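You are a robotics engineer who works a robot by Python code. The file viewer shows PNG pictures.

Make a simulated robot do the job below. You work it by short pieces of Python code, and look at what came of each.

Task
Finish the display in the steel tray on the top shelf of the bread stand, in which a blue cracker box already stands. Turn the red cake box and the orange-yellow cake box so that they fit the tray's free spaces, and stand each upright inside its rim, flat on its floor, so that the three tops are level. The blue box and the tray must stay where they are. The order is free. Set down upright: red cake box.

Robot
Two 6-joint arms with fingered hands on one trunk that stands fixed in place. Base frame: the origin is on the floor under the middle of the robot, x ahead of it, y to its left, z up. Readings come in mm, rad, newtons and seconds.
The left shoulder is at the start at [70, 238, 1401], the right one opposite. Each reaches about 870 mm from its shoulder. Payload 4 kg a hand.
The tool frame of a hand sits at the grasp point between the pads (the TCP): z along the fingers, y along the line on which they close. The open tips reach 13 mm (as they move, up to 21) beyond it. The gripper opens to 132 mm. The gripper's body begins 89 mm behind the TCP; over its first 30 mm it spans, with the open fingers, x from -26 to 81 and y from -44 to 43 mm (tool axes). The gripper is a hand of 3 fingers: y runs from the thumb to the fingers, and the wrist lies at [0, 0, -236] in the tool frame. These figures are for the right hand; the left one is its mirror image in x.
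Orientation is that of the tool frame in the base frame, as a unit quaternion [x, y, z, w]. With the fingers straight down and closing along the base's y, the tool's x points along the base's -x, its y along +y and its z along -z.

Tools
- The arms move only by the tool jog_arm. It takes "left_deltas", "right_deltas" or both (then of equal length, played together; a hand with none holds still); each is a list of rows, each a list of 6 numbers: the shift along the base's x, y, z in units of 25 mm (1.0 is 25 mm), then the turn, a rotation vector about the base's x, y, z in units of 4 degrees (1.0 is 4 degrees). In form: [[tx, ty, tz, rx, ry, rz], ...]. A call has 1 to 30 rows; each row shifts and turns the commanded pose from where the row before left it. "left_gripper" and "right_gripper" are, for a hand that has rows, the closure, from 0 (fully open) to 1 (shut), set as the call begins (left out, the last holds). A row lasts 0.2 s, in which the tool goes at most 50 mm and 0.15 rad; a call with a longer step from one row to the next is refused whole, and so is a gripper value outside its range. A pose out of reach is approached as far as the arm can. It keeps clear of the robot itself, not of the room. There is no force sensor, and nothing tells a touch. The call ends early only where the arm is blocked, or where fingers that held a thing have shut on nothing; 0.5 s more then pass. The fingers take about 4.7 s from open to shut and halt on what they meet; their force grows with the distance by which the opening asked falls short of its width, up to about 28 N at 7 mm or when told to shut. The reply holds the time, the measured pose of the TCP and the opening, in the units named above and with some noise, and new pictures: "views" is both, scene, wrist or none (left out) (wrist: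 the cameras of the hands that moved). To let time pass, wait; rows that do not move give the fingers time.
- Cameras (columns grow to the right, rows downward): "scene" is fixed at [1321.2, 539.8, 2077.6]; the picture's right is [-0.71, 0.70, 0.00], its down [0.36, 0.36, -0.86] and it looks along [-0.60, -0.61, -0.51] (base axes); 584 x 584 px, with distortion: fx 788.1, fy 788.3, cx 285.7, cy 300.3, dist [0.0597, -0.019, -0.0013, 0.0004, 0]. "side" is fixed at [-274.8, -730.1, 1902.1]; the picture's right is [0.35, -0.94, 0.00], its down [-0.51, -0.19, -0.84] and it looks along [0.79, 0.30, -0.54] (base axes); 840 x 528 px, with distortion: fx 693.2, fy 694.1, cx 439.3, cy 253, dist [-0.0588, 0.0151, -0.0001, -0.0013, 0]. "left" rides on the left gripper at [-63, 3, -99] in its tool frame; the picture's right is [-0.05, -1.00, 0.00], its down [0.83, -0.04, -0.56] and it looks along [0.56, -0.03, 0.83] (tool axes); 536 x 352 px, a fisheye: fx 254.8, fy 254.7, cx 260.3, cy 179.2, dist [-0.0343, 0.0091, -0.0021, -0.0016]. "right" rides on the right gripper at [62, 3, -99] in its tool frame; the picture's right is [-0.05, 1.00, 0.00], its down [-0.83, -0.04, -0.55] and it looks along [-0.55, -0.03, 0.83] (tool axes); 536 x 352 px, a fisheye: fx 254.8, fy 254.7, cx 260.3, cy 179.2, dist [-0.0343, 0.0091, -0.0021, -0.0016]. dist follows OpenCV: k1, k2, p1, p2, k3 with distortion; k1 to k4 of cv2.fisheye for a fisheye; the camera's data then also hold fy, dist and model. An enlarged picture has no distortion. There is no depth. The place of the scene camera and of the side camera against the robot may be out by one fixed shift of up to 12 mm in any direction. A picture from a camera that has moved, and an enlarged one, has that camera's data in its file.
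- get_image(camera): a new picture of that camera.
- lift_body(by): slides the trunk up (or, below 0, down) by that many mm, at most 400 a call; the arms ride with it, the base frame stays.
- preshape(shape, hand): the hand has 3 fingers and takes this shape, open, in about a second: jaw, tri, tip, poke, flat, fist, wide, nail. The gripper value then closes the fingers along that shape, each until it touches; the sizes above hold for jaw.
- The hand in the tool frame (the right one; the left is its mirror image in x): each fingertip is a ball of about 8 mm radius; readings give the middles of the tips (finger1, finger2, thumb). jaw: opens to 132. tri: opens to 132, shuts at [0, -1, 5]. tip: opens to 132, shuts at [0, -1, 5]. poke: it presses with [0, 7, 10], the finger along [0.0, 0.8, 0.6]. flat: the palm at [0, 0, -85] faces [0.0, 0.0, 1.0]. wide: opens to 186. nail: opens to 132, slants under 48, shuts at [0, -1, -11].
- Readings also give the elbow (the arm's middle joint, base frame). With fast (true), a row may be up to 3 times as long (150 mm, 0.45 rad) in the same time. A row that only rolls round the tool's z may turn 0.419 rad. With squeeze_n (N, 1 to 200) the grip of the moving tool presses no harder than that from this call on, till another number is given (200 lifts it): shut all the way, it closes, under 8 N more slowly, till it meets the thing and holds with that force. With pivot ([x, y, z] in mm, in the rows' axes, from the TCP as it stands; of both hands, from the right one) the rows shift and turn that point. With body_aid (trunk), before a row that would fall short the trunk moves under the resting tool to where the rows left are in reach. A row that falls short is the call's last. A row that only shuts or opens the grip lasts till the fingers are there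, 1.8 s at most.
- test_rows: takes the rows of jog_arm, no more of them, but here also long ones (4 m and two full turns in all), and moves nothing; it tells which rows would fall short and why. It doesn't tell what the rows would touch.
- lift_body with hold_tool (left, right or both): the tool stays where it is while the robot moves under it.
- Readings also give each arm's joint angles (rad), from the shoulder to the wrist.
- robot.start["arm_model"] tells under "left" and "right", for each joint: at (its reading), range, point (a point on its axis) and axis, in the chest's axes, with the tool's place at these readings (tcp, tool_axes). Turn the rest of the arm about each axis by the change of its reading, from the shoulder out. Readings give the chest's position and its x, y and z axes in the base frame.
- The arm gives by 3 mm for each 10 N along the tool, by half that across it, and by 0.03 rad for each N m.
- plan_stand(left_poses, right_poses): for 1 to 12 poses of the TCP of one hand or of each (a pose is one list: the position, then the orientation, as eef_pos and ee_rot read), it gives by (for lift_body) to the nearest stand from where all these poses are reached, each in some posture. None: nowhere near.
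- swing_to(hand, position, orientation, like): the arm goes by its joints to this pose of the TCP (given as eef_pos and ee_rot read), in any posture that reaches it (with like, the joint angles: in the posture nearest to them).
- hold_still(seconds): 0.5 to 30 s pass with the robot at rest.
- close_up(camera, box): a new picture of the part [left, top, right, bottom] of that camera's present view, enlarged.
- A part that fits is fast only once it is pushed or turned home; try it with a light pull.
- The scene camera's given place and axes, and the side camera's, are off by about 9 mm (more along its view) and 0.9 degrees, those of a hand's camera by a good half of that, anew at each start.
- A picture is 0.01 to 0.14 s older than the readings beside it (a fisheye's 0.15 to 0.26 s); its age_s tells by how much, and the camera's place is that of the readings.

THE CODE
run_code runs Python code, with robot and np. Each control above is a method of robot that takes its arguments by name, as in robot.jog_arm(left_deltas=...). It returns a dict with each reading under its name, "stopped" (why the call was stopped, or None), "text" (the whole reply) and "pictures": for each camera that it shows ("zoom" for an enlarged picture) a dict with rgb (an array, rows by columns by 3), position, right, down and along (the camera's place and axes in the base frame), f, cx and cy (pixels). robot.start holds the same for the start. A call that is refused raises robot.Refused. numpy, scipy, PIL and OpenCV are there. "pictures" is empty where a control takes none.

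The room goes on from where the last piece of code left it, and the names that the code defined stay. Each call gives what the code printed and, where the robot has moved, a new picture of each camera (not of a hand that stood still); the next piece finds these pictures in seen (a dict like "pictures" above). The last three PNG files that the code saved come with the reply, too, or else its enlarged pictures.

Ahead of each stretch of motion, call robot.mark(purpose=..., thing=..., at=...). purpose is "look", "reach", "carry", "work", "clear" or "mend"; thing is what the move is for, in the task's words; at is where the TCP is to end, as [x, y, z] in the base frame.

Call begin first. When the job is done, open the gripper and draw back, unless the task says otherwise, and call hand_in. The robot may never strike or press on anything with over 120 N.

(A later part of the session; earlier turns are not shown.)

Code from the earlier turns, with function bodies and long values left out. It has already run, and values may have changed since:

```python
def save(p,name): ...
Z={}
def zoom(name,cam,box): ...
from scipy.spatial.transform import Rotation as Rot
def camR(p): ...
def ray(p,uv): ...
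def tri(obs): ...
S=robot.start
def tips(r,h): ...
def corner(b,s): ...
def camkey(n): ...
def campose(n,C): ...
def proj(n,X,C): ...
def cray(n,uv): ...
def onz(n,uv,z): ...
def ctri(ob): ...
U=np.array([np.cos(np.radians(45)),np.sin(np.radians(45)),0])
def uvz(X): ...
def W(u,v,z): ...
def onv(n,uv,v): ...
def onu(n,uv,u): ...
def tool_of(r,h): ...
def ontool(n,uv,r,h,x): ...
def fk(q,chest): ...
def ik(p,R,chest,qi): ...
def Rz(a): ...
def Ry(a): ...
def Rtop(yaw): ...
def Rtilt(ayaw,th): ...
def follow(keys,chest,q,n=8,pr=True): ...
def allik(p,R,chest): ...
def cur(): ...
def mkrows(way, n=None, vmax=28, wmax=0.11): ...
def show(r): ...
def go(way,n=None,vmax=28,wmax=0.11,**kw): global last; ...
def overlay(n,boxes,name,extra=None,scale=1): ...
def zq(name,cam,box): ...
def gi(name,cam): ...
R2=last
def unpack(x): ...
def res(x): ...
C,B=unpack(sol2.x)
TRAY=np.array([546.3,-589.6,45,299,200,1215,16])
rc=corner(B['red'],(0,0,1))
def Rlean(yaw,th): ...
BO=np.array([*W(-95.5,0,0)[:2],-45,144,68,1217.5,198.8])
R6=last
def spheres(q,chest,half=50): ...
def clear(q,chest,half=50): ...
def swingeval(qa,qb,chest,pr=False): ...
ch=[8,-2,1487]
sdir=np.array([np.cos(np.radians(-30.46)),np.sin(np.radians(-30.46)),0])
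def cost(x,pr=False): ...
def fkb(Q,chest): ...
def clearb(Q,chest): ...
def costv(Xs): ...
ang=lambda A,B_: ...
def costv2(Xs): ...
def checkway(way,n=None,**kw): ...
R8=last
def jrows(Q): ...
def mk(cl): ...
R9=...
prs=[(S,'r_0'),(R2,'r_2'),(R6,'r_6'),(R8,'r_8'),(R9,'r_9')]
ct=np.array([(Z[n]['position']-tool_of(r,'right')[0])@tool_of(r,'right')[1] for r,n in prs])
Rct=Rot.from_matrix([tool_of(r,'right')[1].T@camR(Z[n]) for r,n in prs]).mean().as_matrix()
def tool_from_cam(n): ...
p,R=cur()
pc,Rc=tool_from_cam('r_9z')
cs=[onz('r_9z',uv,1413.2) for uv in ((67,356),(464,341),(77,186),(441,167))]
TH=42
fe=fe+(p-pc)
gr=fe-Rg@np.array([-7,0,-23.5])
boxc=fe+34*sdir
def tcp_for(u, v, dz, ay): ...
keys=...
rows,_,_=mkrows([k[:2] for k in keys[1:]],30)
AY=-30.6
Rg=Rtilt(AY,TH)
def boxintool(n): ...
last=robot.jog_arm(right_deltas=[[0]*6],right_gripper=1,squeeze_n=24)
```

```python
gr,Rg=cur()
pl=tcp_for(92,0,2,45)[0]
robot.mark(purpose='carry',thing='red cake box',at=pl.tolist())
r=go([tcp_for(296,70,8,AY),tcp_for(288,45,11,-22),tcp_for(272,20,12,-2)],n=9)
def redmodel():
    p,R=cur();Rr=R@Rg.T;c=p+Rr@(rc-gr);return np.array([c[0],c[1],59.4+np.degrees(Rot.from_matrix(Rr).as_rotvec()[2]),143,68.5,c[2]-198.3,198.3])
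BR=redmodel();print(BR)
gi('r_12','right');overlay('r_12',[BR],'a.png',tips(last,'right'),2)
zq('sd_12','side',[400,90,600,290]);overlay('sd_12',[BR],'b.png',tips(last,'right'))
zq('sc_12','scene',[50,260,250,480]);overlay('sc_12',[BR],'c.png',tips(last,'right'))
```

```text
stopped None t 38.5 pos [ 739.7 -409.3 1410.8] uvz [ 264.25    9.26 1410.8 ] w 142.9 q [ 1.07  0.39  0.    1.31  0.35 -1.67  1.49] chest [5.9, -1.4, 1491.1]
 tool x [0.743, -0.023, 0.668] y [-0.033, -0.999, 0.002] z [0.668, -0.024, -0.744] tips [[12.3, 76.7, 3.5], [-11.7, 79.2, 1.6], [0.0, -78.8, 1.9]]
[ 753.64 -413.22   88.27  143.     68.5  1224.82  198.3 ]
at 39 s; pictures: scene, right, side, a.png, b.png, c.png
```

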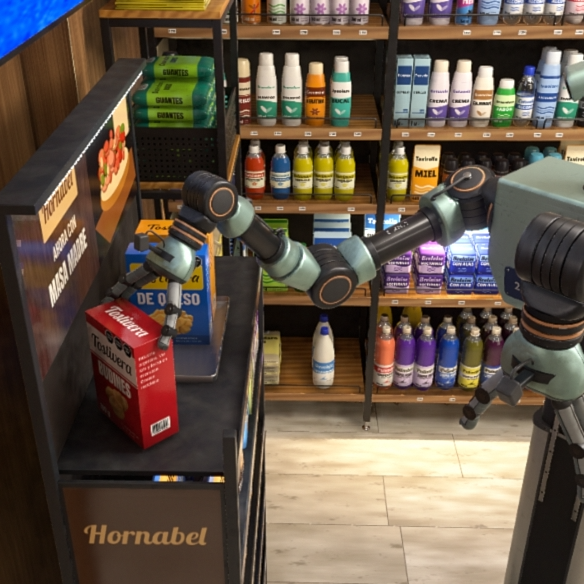

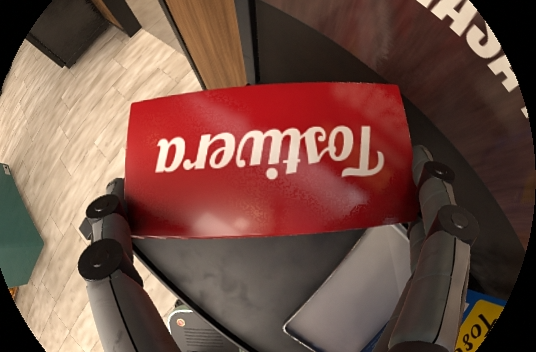

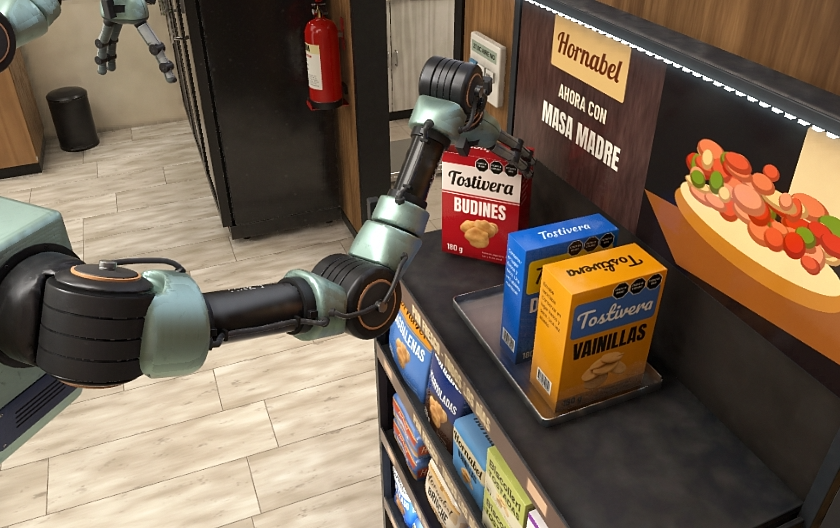

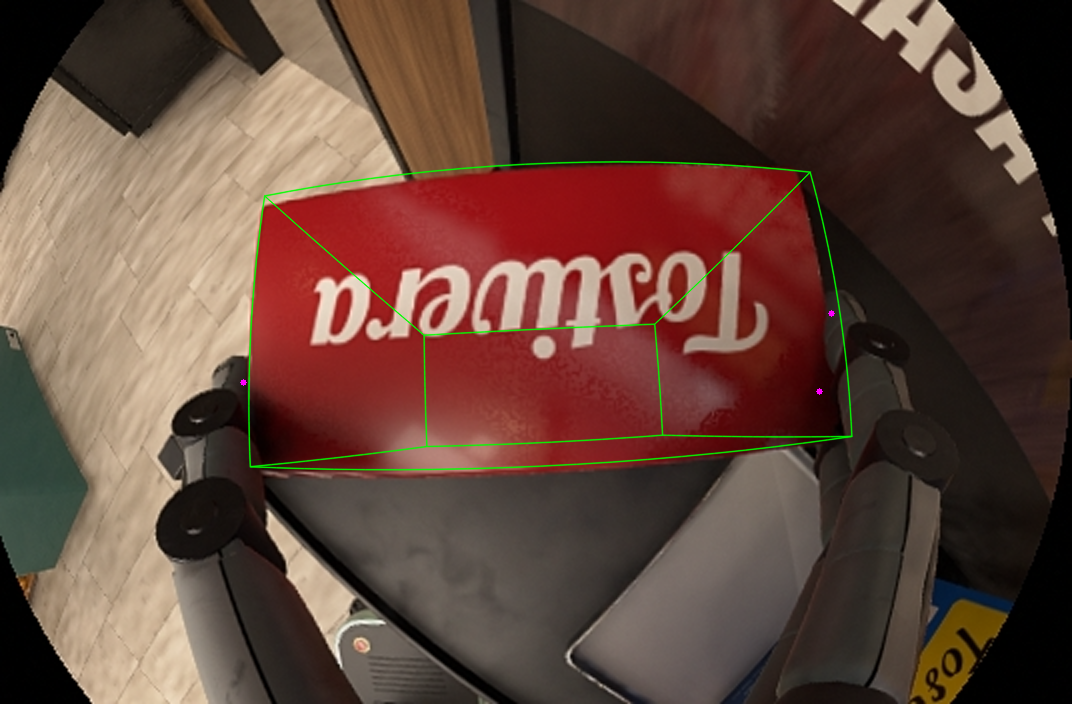

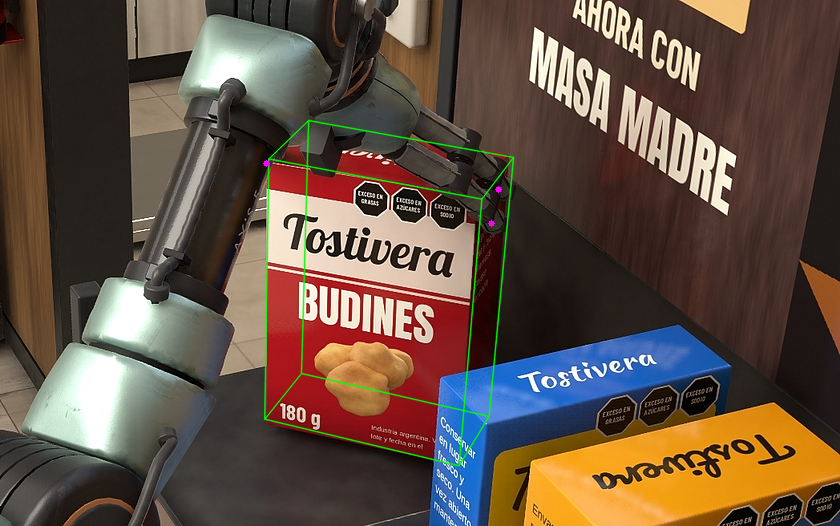

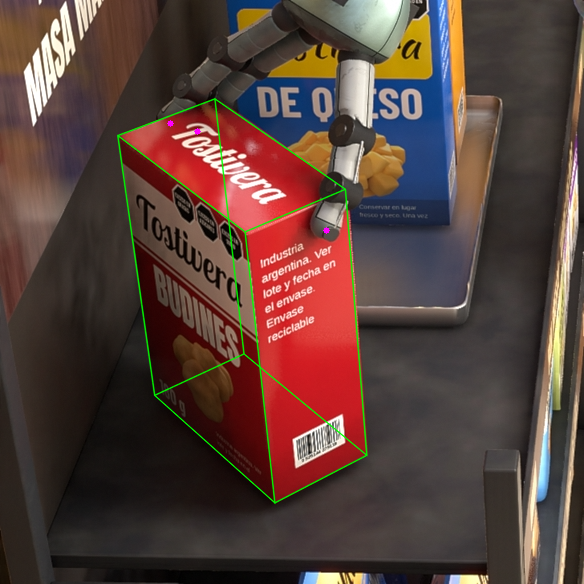

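```python
r=go([tcp_for(245,6,30,20),tcp_for(205,0,35,37),tcp_for(160,0,35,45),tcp_for(94,0,29,45)],n=14)
BR=redmodel();print(BR,uvz(corner(BR,(0,0,0))))
gi('r_13','right');overlay('r_13',[BR,B['blue']],'a.png',tips(last,'right'),2)
zq('sd_13','side',[430,150,630,350]);overlay('sd_13',[BR],'b.png',tips(last,'right'))
zq('sc_13','scene',[80,200,280,400]);overlay('sc_13',[BR],'c.png',tips(last,'right'))
```

```text
stopped None t 42.3 pos [ 600.5 -530.3 1432. ] uvz [  80.26   -3.61 1432.  ] w 142.8 q [ 1.15  0.89  0.    0.99  1.19 -1.92  0.62] chest [5.4, -1.9, 1491.1]
 tool x [0.533, 0.52, 0.668] y [0.698, -0.716, -0.001] z [0.478, 0.467, -0.744] tips [[12.3, 76.7, 3.5], [-11.7, 79.2, 1.6], [0.0, -78.8, 1.9]]
[ 613.02 -522.97  134.46  143.     68.5  1245.99  198.3 ] [  94.29    0.06 1245.99]
at 42 s; pictures: scene, right, side, a.png, b.png, c.png
```

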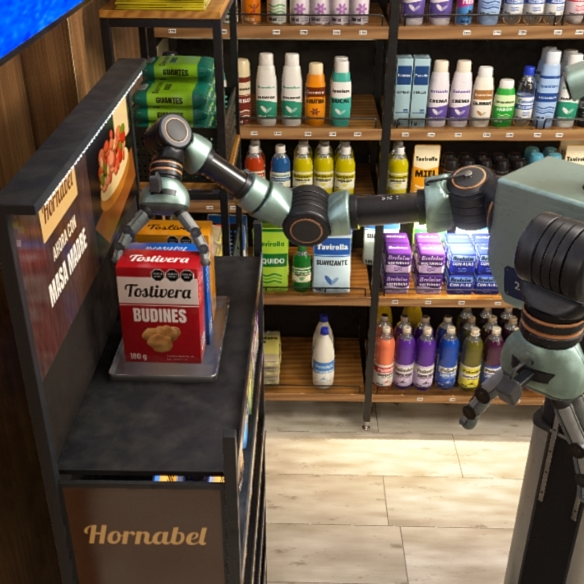

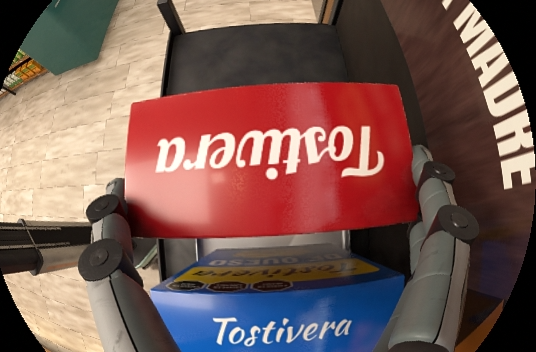

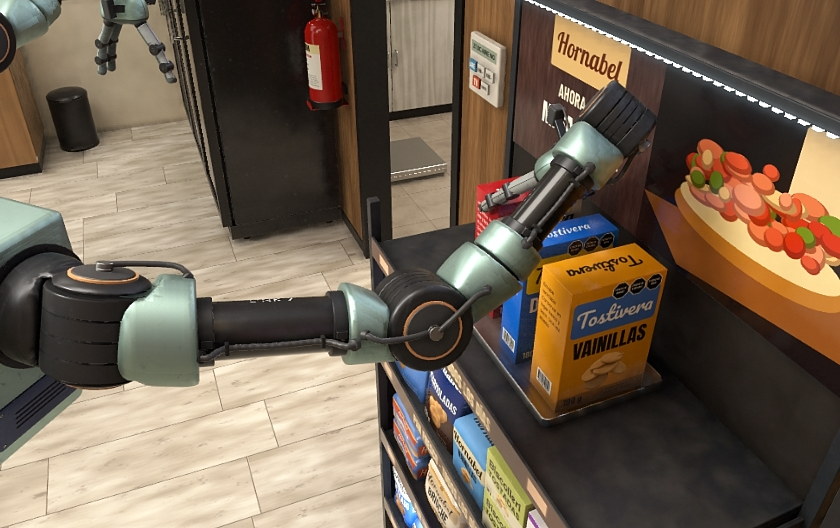

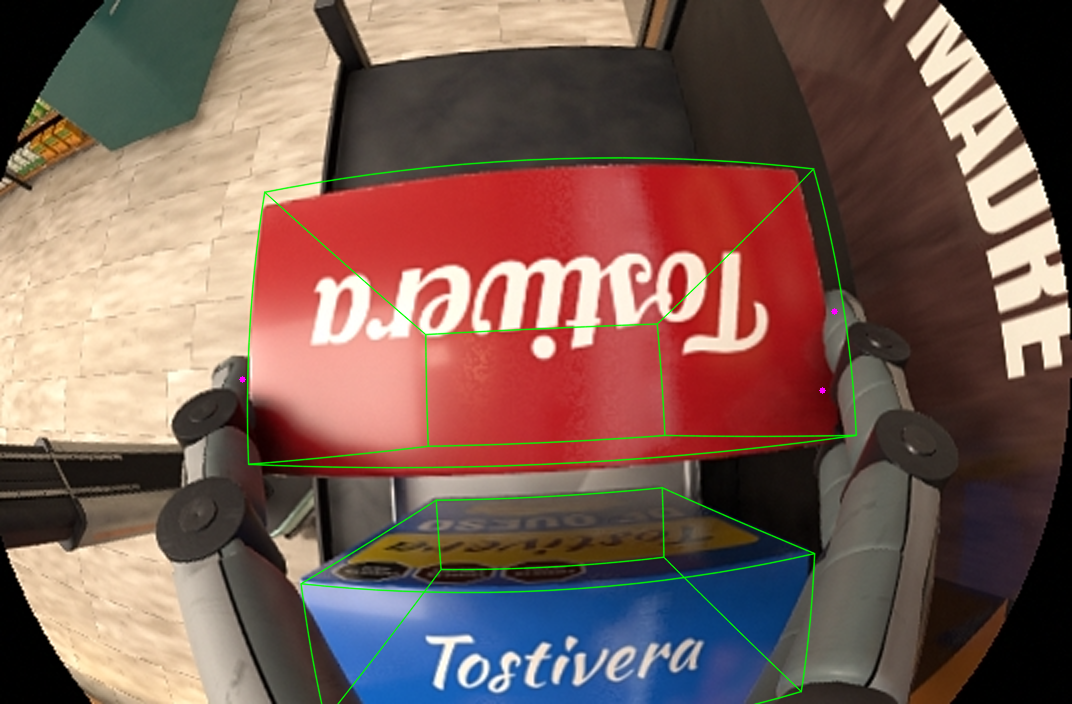

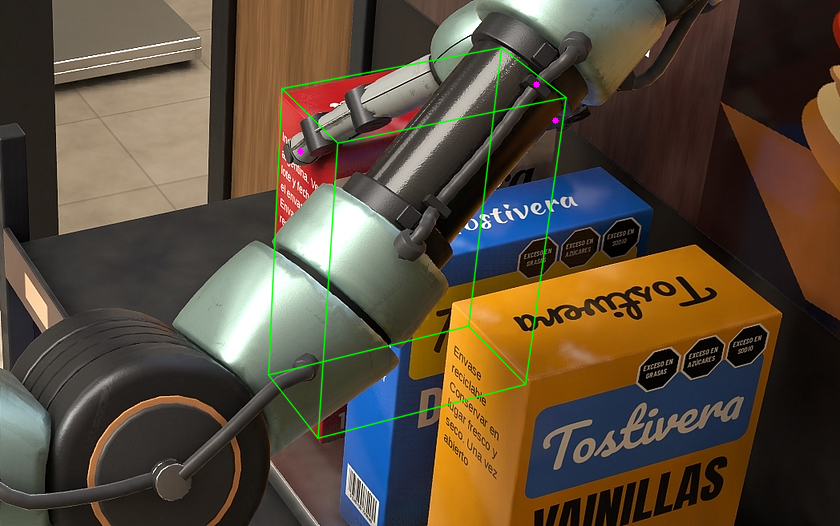

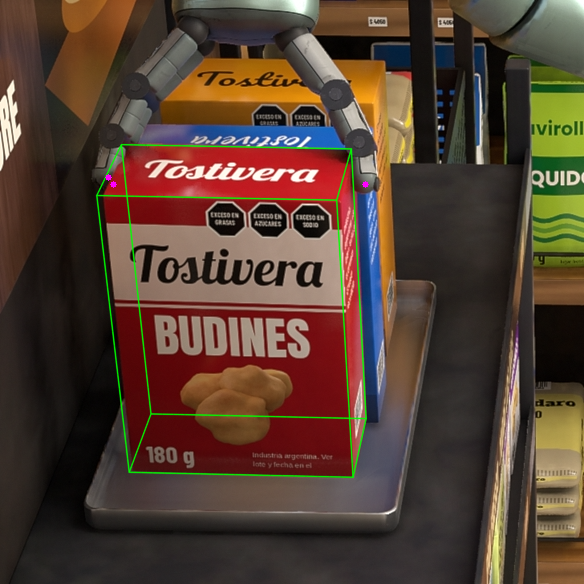

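```python
r=go([tcp_for(95.5,0.5,2.0,45.5)],n=7)
BR=redmodel();print(BR,uvz(corner(BR,(0,0,0))))
BR=np.array([*W(94.5,0,0)[:2],135,143,68.5,1217.5,198.5])
gi('r_14','right');overlay('r_14',[BR,B['blue']],'a.png',tips(last,'right'),2)
zq('sc_14','scene',[80,200,280,400]);overlay('sc_14',[BR],'c.png',tips(last,'right'))
```

```text
stopped None t 44.1 pos [ 602.7 -533.3 1406.1] uvz [  79.69    0.07 1406.1 ] w 142.7 q [ 1.09  0.9   0.    0.98  1.23 -1.88  0.57] chest [5.1, -1.4, 1491.0]
 tool x [0.521, 0.523, 0.674] y [0.713, -0.701, -0.008] z [0.469, 0.485, -0.738] tips [[12.3, 76.7, 3.5], [-11.7, 79.2, 1.6], [0.0, -78.8, 1.9]]
[ 615.05 -525.85  135.64  143.     68.5  1220.19  198.3 ] [  93.69    3.54 1220.19]
at 44 s; pictures: scene, right, side, a.png, c.png
```

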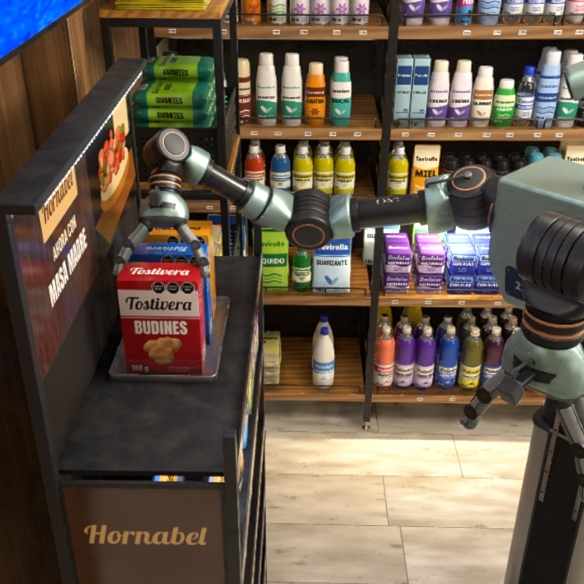

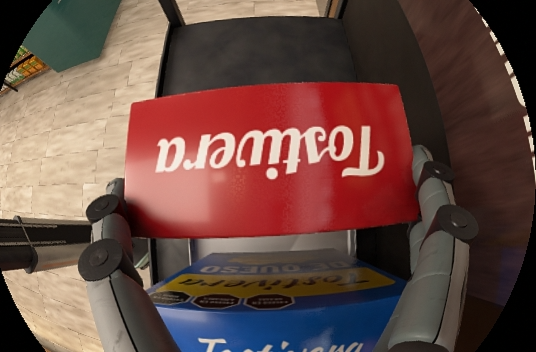

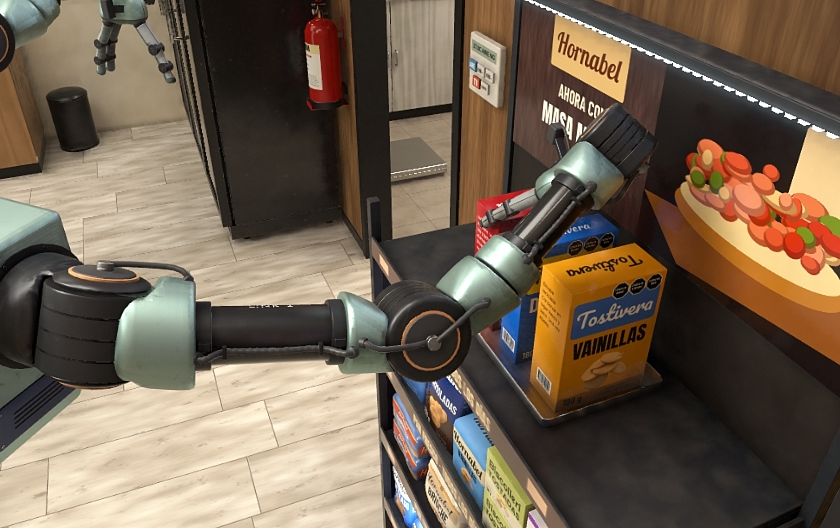

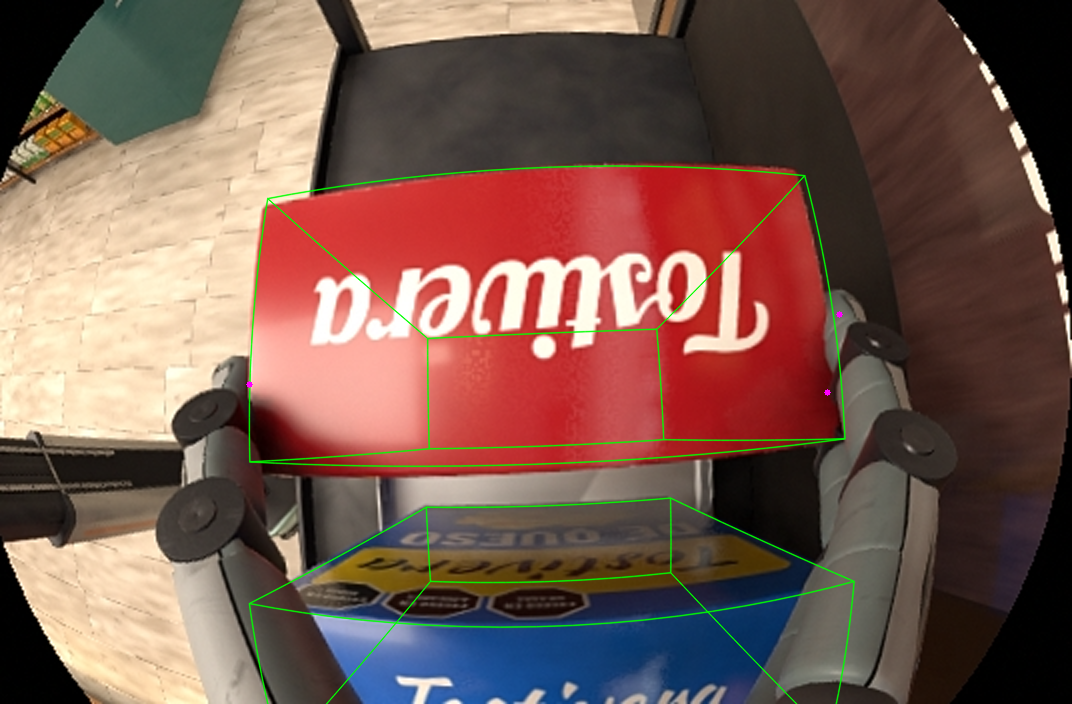

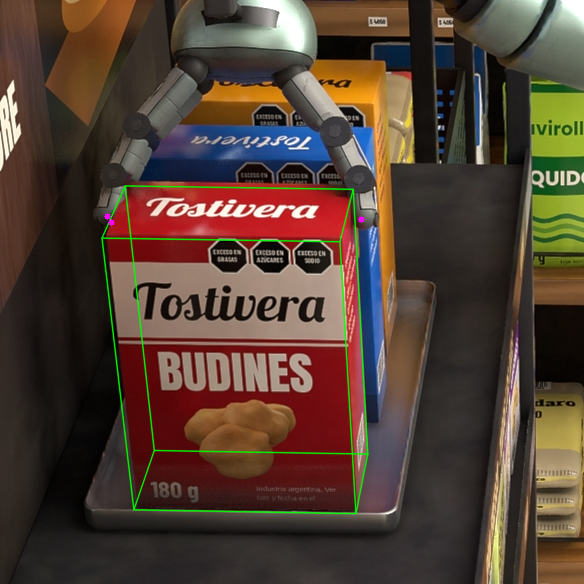

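```python
zoom('r_14z','right',[105,60,440,330]);zoom('sc_14b','scene',[105,335,225,395]);zoom('sc_14t','scene',[105,205,225,305])
p,R=cur()
wayC=[(p+[0,0,38]-22*U,Rtilt(45,48)),(W(70,-60,1480),Rtilt(38,60)),(W(90,-190,1490),Rtilt(30,68))]
checkway(wayC)
```

```text
r_14z 1.10 times; it has an f, cx and cy of its own (536, 536, 3) {'position': array([ 589.9, -550.4, 1521.7]), 'right': array([ 0.68, -0.73, -0.04]), 'down': array([-0.73, -0.67, -0.15]), 'along': array([ 0.08,  0.13, -0.99]), 'f': 280.8, 'cx': 238.0, 'cy': 234.0, 'age_s': 0.169}
sc_14b 4.88 times; it has an f, cx and cy of its own (584, 584, 3) {'position': array([1321.2,  539.8, 2077.6]), 'right': array([-0.71,  0.7 ,  0.  ]), 'down': array([ 0.36,  0.36, -0.86]), 'along': array([-0.6 , -0.61, -0.51]), 'f': 3849.1, 'cx': 880.1, 'cy': -23.7, 'age_s': 0.092}
sc_14t 4.88 times; it has an f, cx and cy of its own (584, 584, 3) {'position': array([1321.2,  539.8, 2077.6]), 'right': array([-0.71,  0.7 ,  0.  ]), 'down': array([ 0.36,  0.36, -0.86]), 'along': array([-0.6 , -0.61, -0.51]), 'f': 3849.1, 'cx': 880.1, 'cy': 512.7, 'age_s': 0.092}
0 [  79.69    0.07 1406.1 ] [ 1.1   0.89  0.    0.95  1.21 -1.89  0.56] 0.0 9 blue
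1 [  74.8    1.9 1412.9] [ 1.12  0.9   0.    0.94  1.22 -1.89  0.55] 0.0 12 blue
2 [  66.77    3.4  1425.8 ] [ 1.14  0.92  0.    0.92  1.24 -1.89  0.55] 0.0 22 blue
3 [  58.51    0.81 1442.25] [ 1.14  0.95  0.    0.93  1.31 -1.89  0.57] 0.0 23 blue
4 [  57.2   -14.56 1460.13] [ 0.98  1.06  0.    1.1   1.54 -1.77  0.7 ] 0.0 31 blue
5 [  65.09  -41.31 1474.66] [ 0.72  1.25  0.    1.33  1.84 -1.51  0.83] 0.0 46 blue
6 [  71.4   -67.69 1481.17] [ 0.34  1.57  0.    1.47  2.27 -1.16  0.76] 7.8 57 blue
7 [  75.82  -93.16 1484.53] [ 0.37  1.57  0.    1.52  2.24 -1.16  0.84] 24.3 69 blue
8 [  80.07 -119.56 1487.14] [ 0.4   1.57  0.    1.59  2.2  -1.17  0.94] 40.7 82 blue
9 [  84.16 -146.94 1488.95] [ 0.44  1.57  0.    1.68  2.14 -1.18  1.07] 56.4 94 blue
10 [  87.13 -168.17 1489.73] [ 0.48  1.57  0.    1.77  2.07 -1.18  1.2 ] 67.4 105 blue
11 [  89.05 -182.65 1489.97] [ 0.51  1.57  0.    1.84  2.01 -1.18  1.3 ] 74.2 114 blue
12 [  90. -190. 1490.] [ 0.52  1.57  0.    1.88  1.98 -1.18  1.36] 77.3 120 blue
right hand would fall short: row 6, 7, 8, 9, 10, 11, 12 (row 6: the arm can't take that pose from this posture; short by 10.0 mm and 0.035 rad; the last pose is in reach with the trunk moved by -200.0 mm; with body_aid the robot looks for a place from which the rows are in reach)
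right fingertips at the last pose, as now bent (base frame): [[520.0, -453.0, 1496.0], [512.0, -461.0, 1475.0], [436.0, -322.0, 1485.0]]
at 44 s; pictures: scene, side, 139_zoom.png, 140_zoom.png, 141_zoom.png
```

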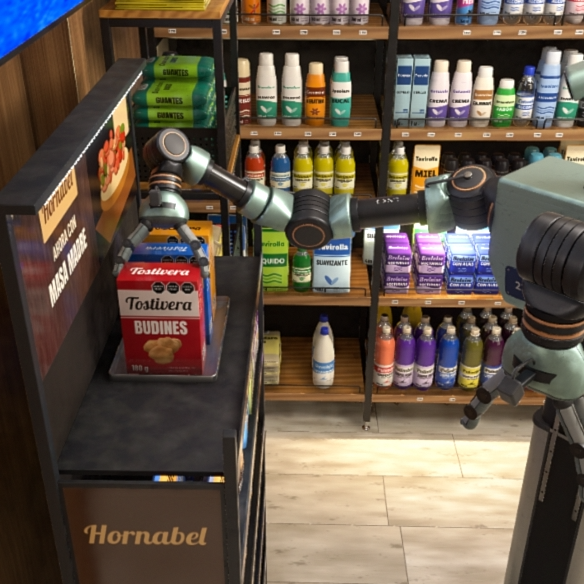

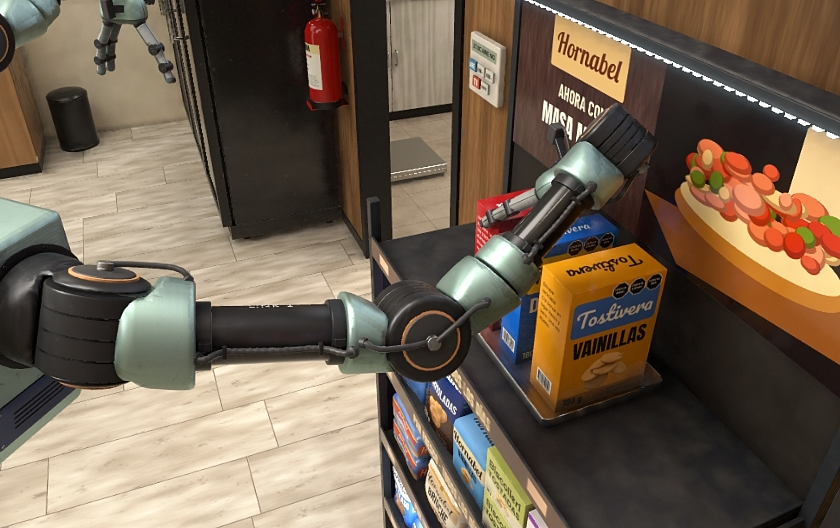

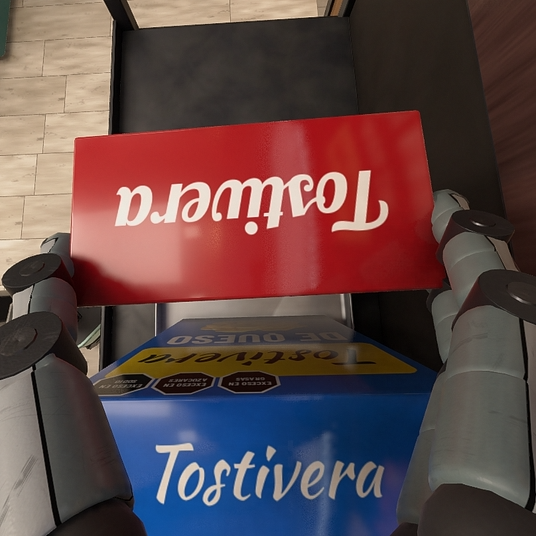

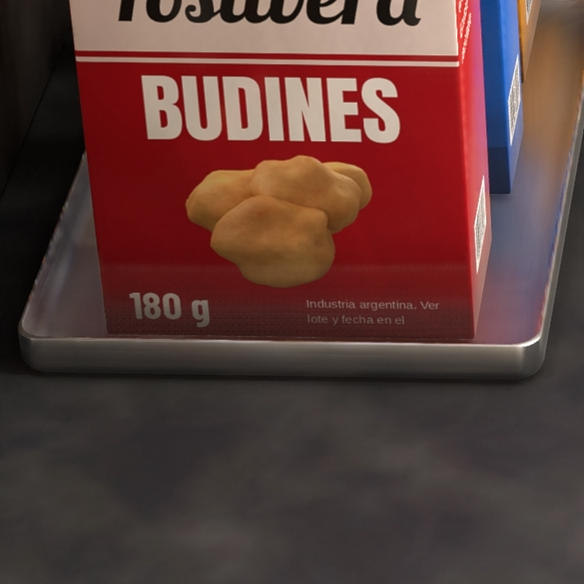

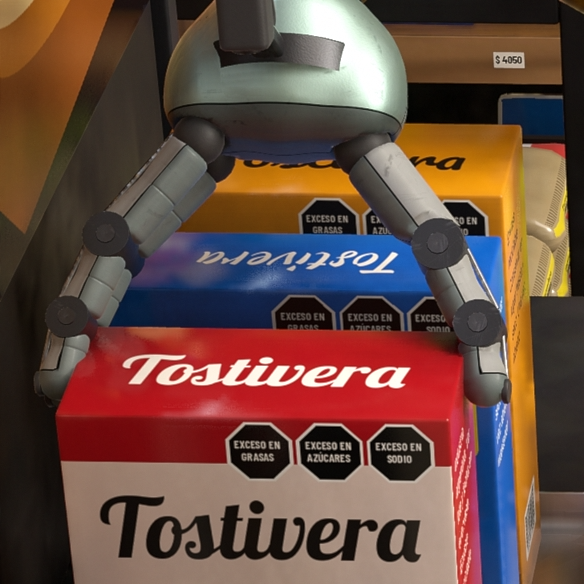

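```python
for a,b in (((75,138),(449,421)),((419,110),(55,417))):
    X,e=ctri([('r_14z',a),('sc_14t',b)]);print(uvz(X),e)
wayC=[(p+[0,0,36]-14*U,Rtilt(45,48)),(W(95,-35,1475),Rtilt(33,58)),(W(165,-120,1480),Rtilt(8,66))]
checkway(wayC)
```

```text
[ 125.73  -72.31 1416.53] [0.41 0.41]
[ 129.01   68.34 1417.66] [0.17 0.17]
0 [  79.69    0.07 1406.1 ] [ 1.1   0.89  0.    0.95  1.21 -1.89  0.56] 0.0 9 blue
1 [  75.95    0.92 1412.87] [ 1.11  0.9   0.    0.94  1.22 -1.89  0.56] 0.0 12 blue
2 [  70.16    1.31 1425.67] [ 1.13  0.92  0.    0.94  1.26 -1.89  0.56] 0.0 22 blue
3 [  65.79    0.16 1441.3 ] [ 1.13  0.94  0.    0.94  1.31 -1.88  0.58] 0.0 29 blue
4 [  70.29   -7.04 1457.23] [ 1.01  1.02  0.    1.09  1.46 -1.76  0.72] 0.0 38 blue
5 [  83.45  -21.83 1469.92] [ 0.85  1.11  0.    1.29  1.62 -1.58  0.88] 0.0 53 blue
6 [  97.11  -37.54 1475.36] [ 0.65  1.25  0.    1.47  1.77 -1.33  1.01] 0.0 62 blue
7 [ 110.11  -53.23 1477.17] [ 0.31  1.57  0.    1.64  2.02 -0.92  1.09] 0.6 62 blue
8 [ 124.3   -70.43 1478.55] [ 0.32  1.57  0.    1.76  1.84 -0.86  1.34] 9.9 72 blue
9 [ 139.69  -89.14 1479.48] [ 0.33  1.57  0.    1.91  1.59 -0.82  1.67] 14.3 83 blue
10 [ 152.01 -104.15 1479.87] [ 0.32  1.57  0.    2.03  1.37 -0.82  1.94] 13.2 88 blue
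11 [ 160.6  -114.62 1479.99] [ 0.31  1.57  0.    2.11  1.23 -0.83  2.11] 10.1 92 blue
12 [ 165. -120. 1480.] [ 0.3   1.57  0.    2.14  1.16 -0.83  2.2 ] 7.8 94 blue
right hand would fall short: row 8, 9, 10, 11, 12 (row 8: the arm can't take that pose from this posture; short by 21.0 mm and 0.087 rad; the last pose is in reach with the trunk moved by -50.0 mm; with body_aid the robot looks for a place from which the rows are in reach)
right fingertips at the last pose, as now bent (base frame): [[596.0, -462.0, 1486.0], [585.0, -466.0, 1465.0], [568.0, -308.0, 1475.0]]
at 44 s; pictures: scene, side
```

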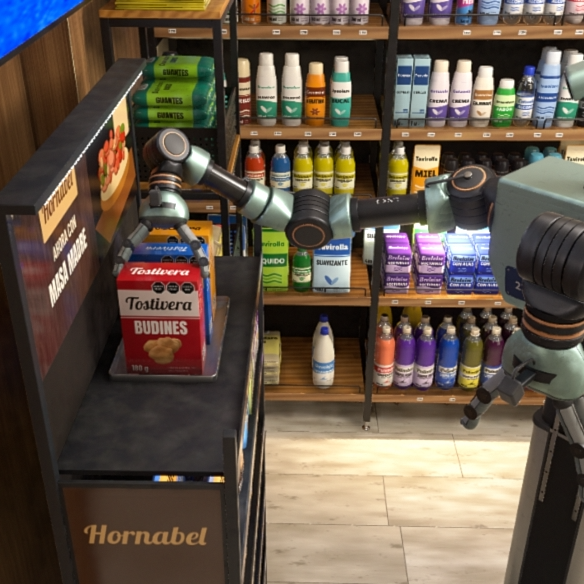

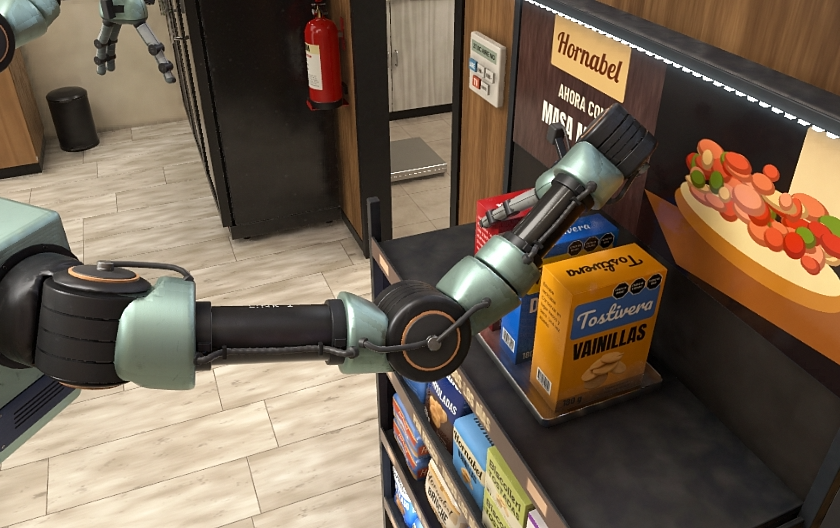

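```python
wayC=[(p+[0,0,36]-12*U,Rtilt(45,47)),(W(108,-25,1478),Rtilt(38,55)),(W(205,-130,1490),Rtilt(15,60))]
checkway(wayC)
rows,_,_=mkrows(wayC)
if robot.test_rows(right_deltas=rows)['text'].startswith('every'):
    robot.mark(purpose='clear',thing='red cake box',at=wayC[-1][0].tolist())
    last=robot.jog_arm(right_deltas=[[0]*6],right_gripper=0.04);show(last)
    assert last['right_width']>168
    r=go(wayC)
    zq('sc_15','scene',[80,200,280,400]);overlay('sc_15',[BR,BO,B['blue'],TRAY],'a.png')
    zq('sd_15','side',[440,180,690,440]);overlay('sd_15',[BR,BO,B['blue'],TRAY],'b.png');overlay('sd_15',[],'c.png')
```

```text
0 [  79.69    0.07 1406.1 ] [ 1.1   0.89  0.    0.95  1.21 -1.89  0.56] 0.0 9 blue
1 [  75.51    0.82 1413.25] [ 1.11  0.9   0.    0.95  1.22 -1.89  0.56] 0.0 12 blue
2 [  70.04    0.8  1426.74] [ 1.13  0.92  0.    0.94  1.25 -1.89  0.56] 0.0 24 blue
3 [  67.81    0.02 1443.76] [ 1.14  0.94  0.    0.95  1.29 -1.88  0.59] 0.0 31 blue
4 [  82.66   -7.58 1463.87] [ 1.08  0.97  0.    1.07  1.4  -1.8   0.72] 0.0 47 cap
5 [ 105.52  -22.7  1477.21] [ 0.97  1.01  0.    1.24  1.5  -1.67  0.88] 0.0 71 cap
6 [ 122.26  -39.29 1481.49] [ 0.85  1.06  0.    1.41  1.55 -1.54  1.03] 0.0 73 blue
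7 [ 139.57  -56.9  1484.81] [ 0.77  1.1   0.    1.57  1.53 -1.43  1.2 ] 0.0 75 blue
8 [ 157.57  -75.79 1487.33] [ 0.71  1.12  0.    1.72  1.47 -1.35  1.37] 0.0 85 blue
9 [ 176.17  -96.16 1489.03] [ 0.68  1.09  0.    1.85  1.35 -1.33  1.55] 0.0 104 blue
10 [ 190.46 -112.55 1489.76] [ 0.69  1.04  0.    1.94  1.23 -1.37  1.68] 0.0 116 red
11 [ 200.13 -124.06 1489.97] [ 0.7   0.98  0.    2.    1.14 -1.42  1.76] 0.0 111 shelf
12 [ 205. -130. 1490.] [ 0.71  0.94  0.    2.03  1.09 -1.45  1.79] 0.0 106 shelf
every row is in reach
right fingertips at the last pose, as now bent (base frame): [[627.0, -423.0, 1495.0], [615.0, -429.0, 1475.0], [579.0, -275.0, 1485.0]]
stopped None t 45.5 pos [ 601.7 -532.3 1403. ] uvz [  79.69   -1.34 1403.  ] w 178.7 q [ 1.07  0.9   0.    0.99  1.24 -1.87  0.58] chest [6.0, -1.2, 1490.8]
 tool x [0.519, 0.524, 0.675] y [0.714, -0.701, -0.004] z [0.47, 0.484, -0.738] tips [[12.4, 96.6, -8.4], [-11.1, 96.3, -8.3], [-0.3, -99.3, -13.8]]
stopped None t 48.8 pos [ 600.1 -352.5 1489.7] uvz [ 205.7  -129.61 1489.7 ] w 178.8 q [ 0.72  0.92  0.    2.03  1.07 -1.48  1.78] chest [5.1, -0.7, 1489.9]
 tool x [0.492, 0.131, 0.861] y [0.259, -0.966, -0.001] z [0.831, 0.223, -0.509] tips [[12.4, 96.6, -8.4], [-11.8, 96.4, -9.0], [0.3, -98.3, -13.1]]
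at 49 s; pictures: scene, right, side, a.png, b.png, c.png
```

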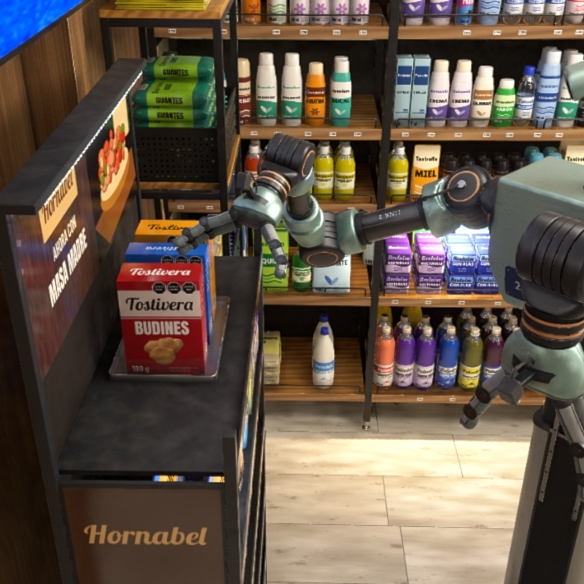

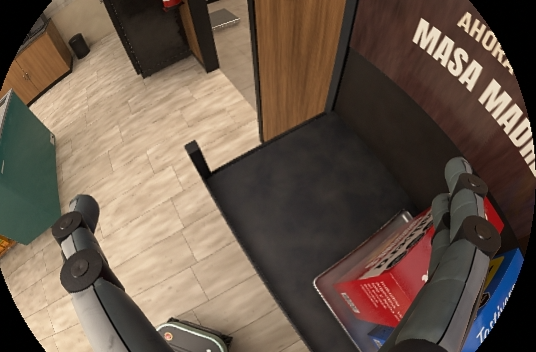

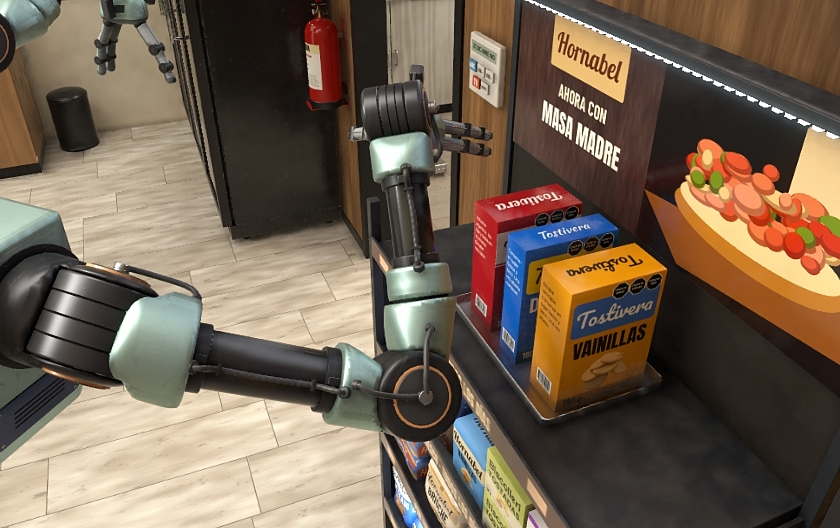

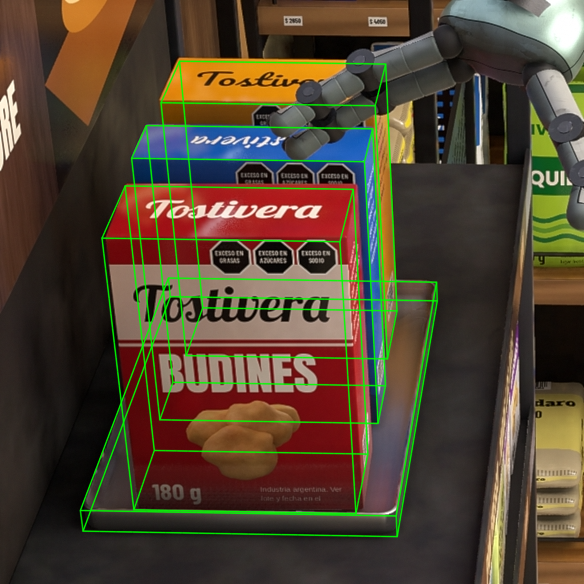

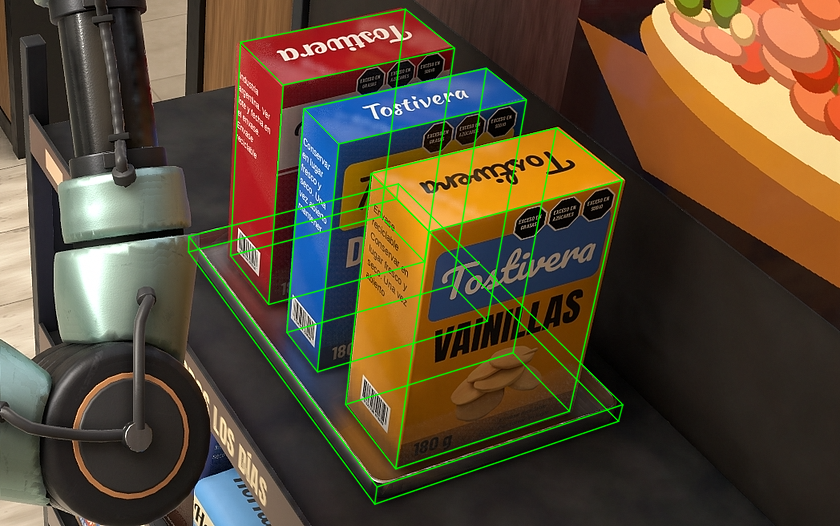

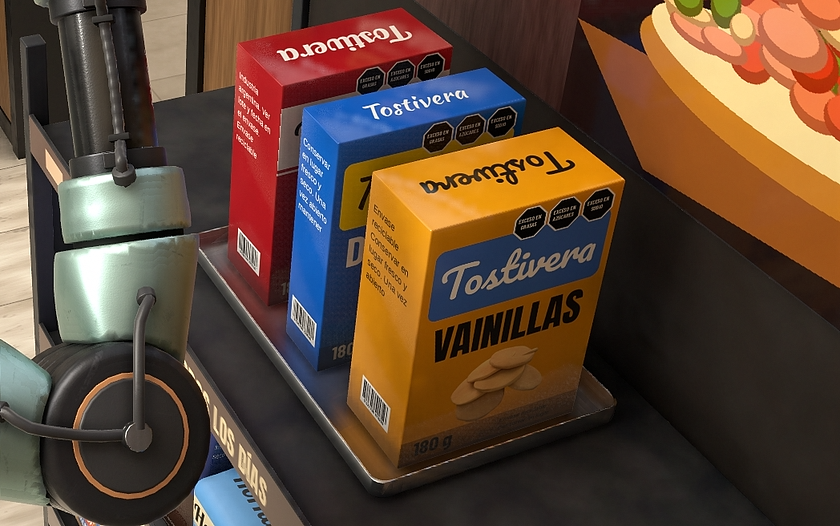

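```python
for nm,a,b in (('red',(104,238),(402,8)),('red',(343,240),(236,41)),('red',(127,186),(452,46)),('blue',(132,158),(486,68)),('blue',(146,125),(526,99)),('orange',(161,101),(559,127)),('orange',(179,58),(624,179))):
    X,e=ctri([('sc_15',a),('sd_15',b)]);print(nm,uvz(X),e)
```

```text
red [ 130.01   69.63 1416.39] [0.09 0.09]
red [ 129.49  -74.14 1417.05] [0.39 0.39]
red [  61.65   70.03 1416.7 ] [0.46 0.46]
blue [  23.77   74.23 1417.09] [0.19 0.19]
blue [ -24.06   74.48 1417.4 ] [0.1 0.1]
orange [ -63.13   72.5  1416.97] [0.72 0.72]
orange [-131.02   72.19 1417.73] [0.06 0.06]
at 49 s; pictures: none, as the robot has not moved
```

Request:
hand_in()

```text
Handed in.
```

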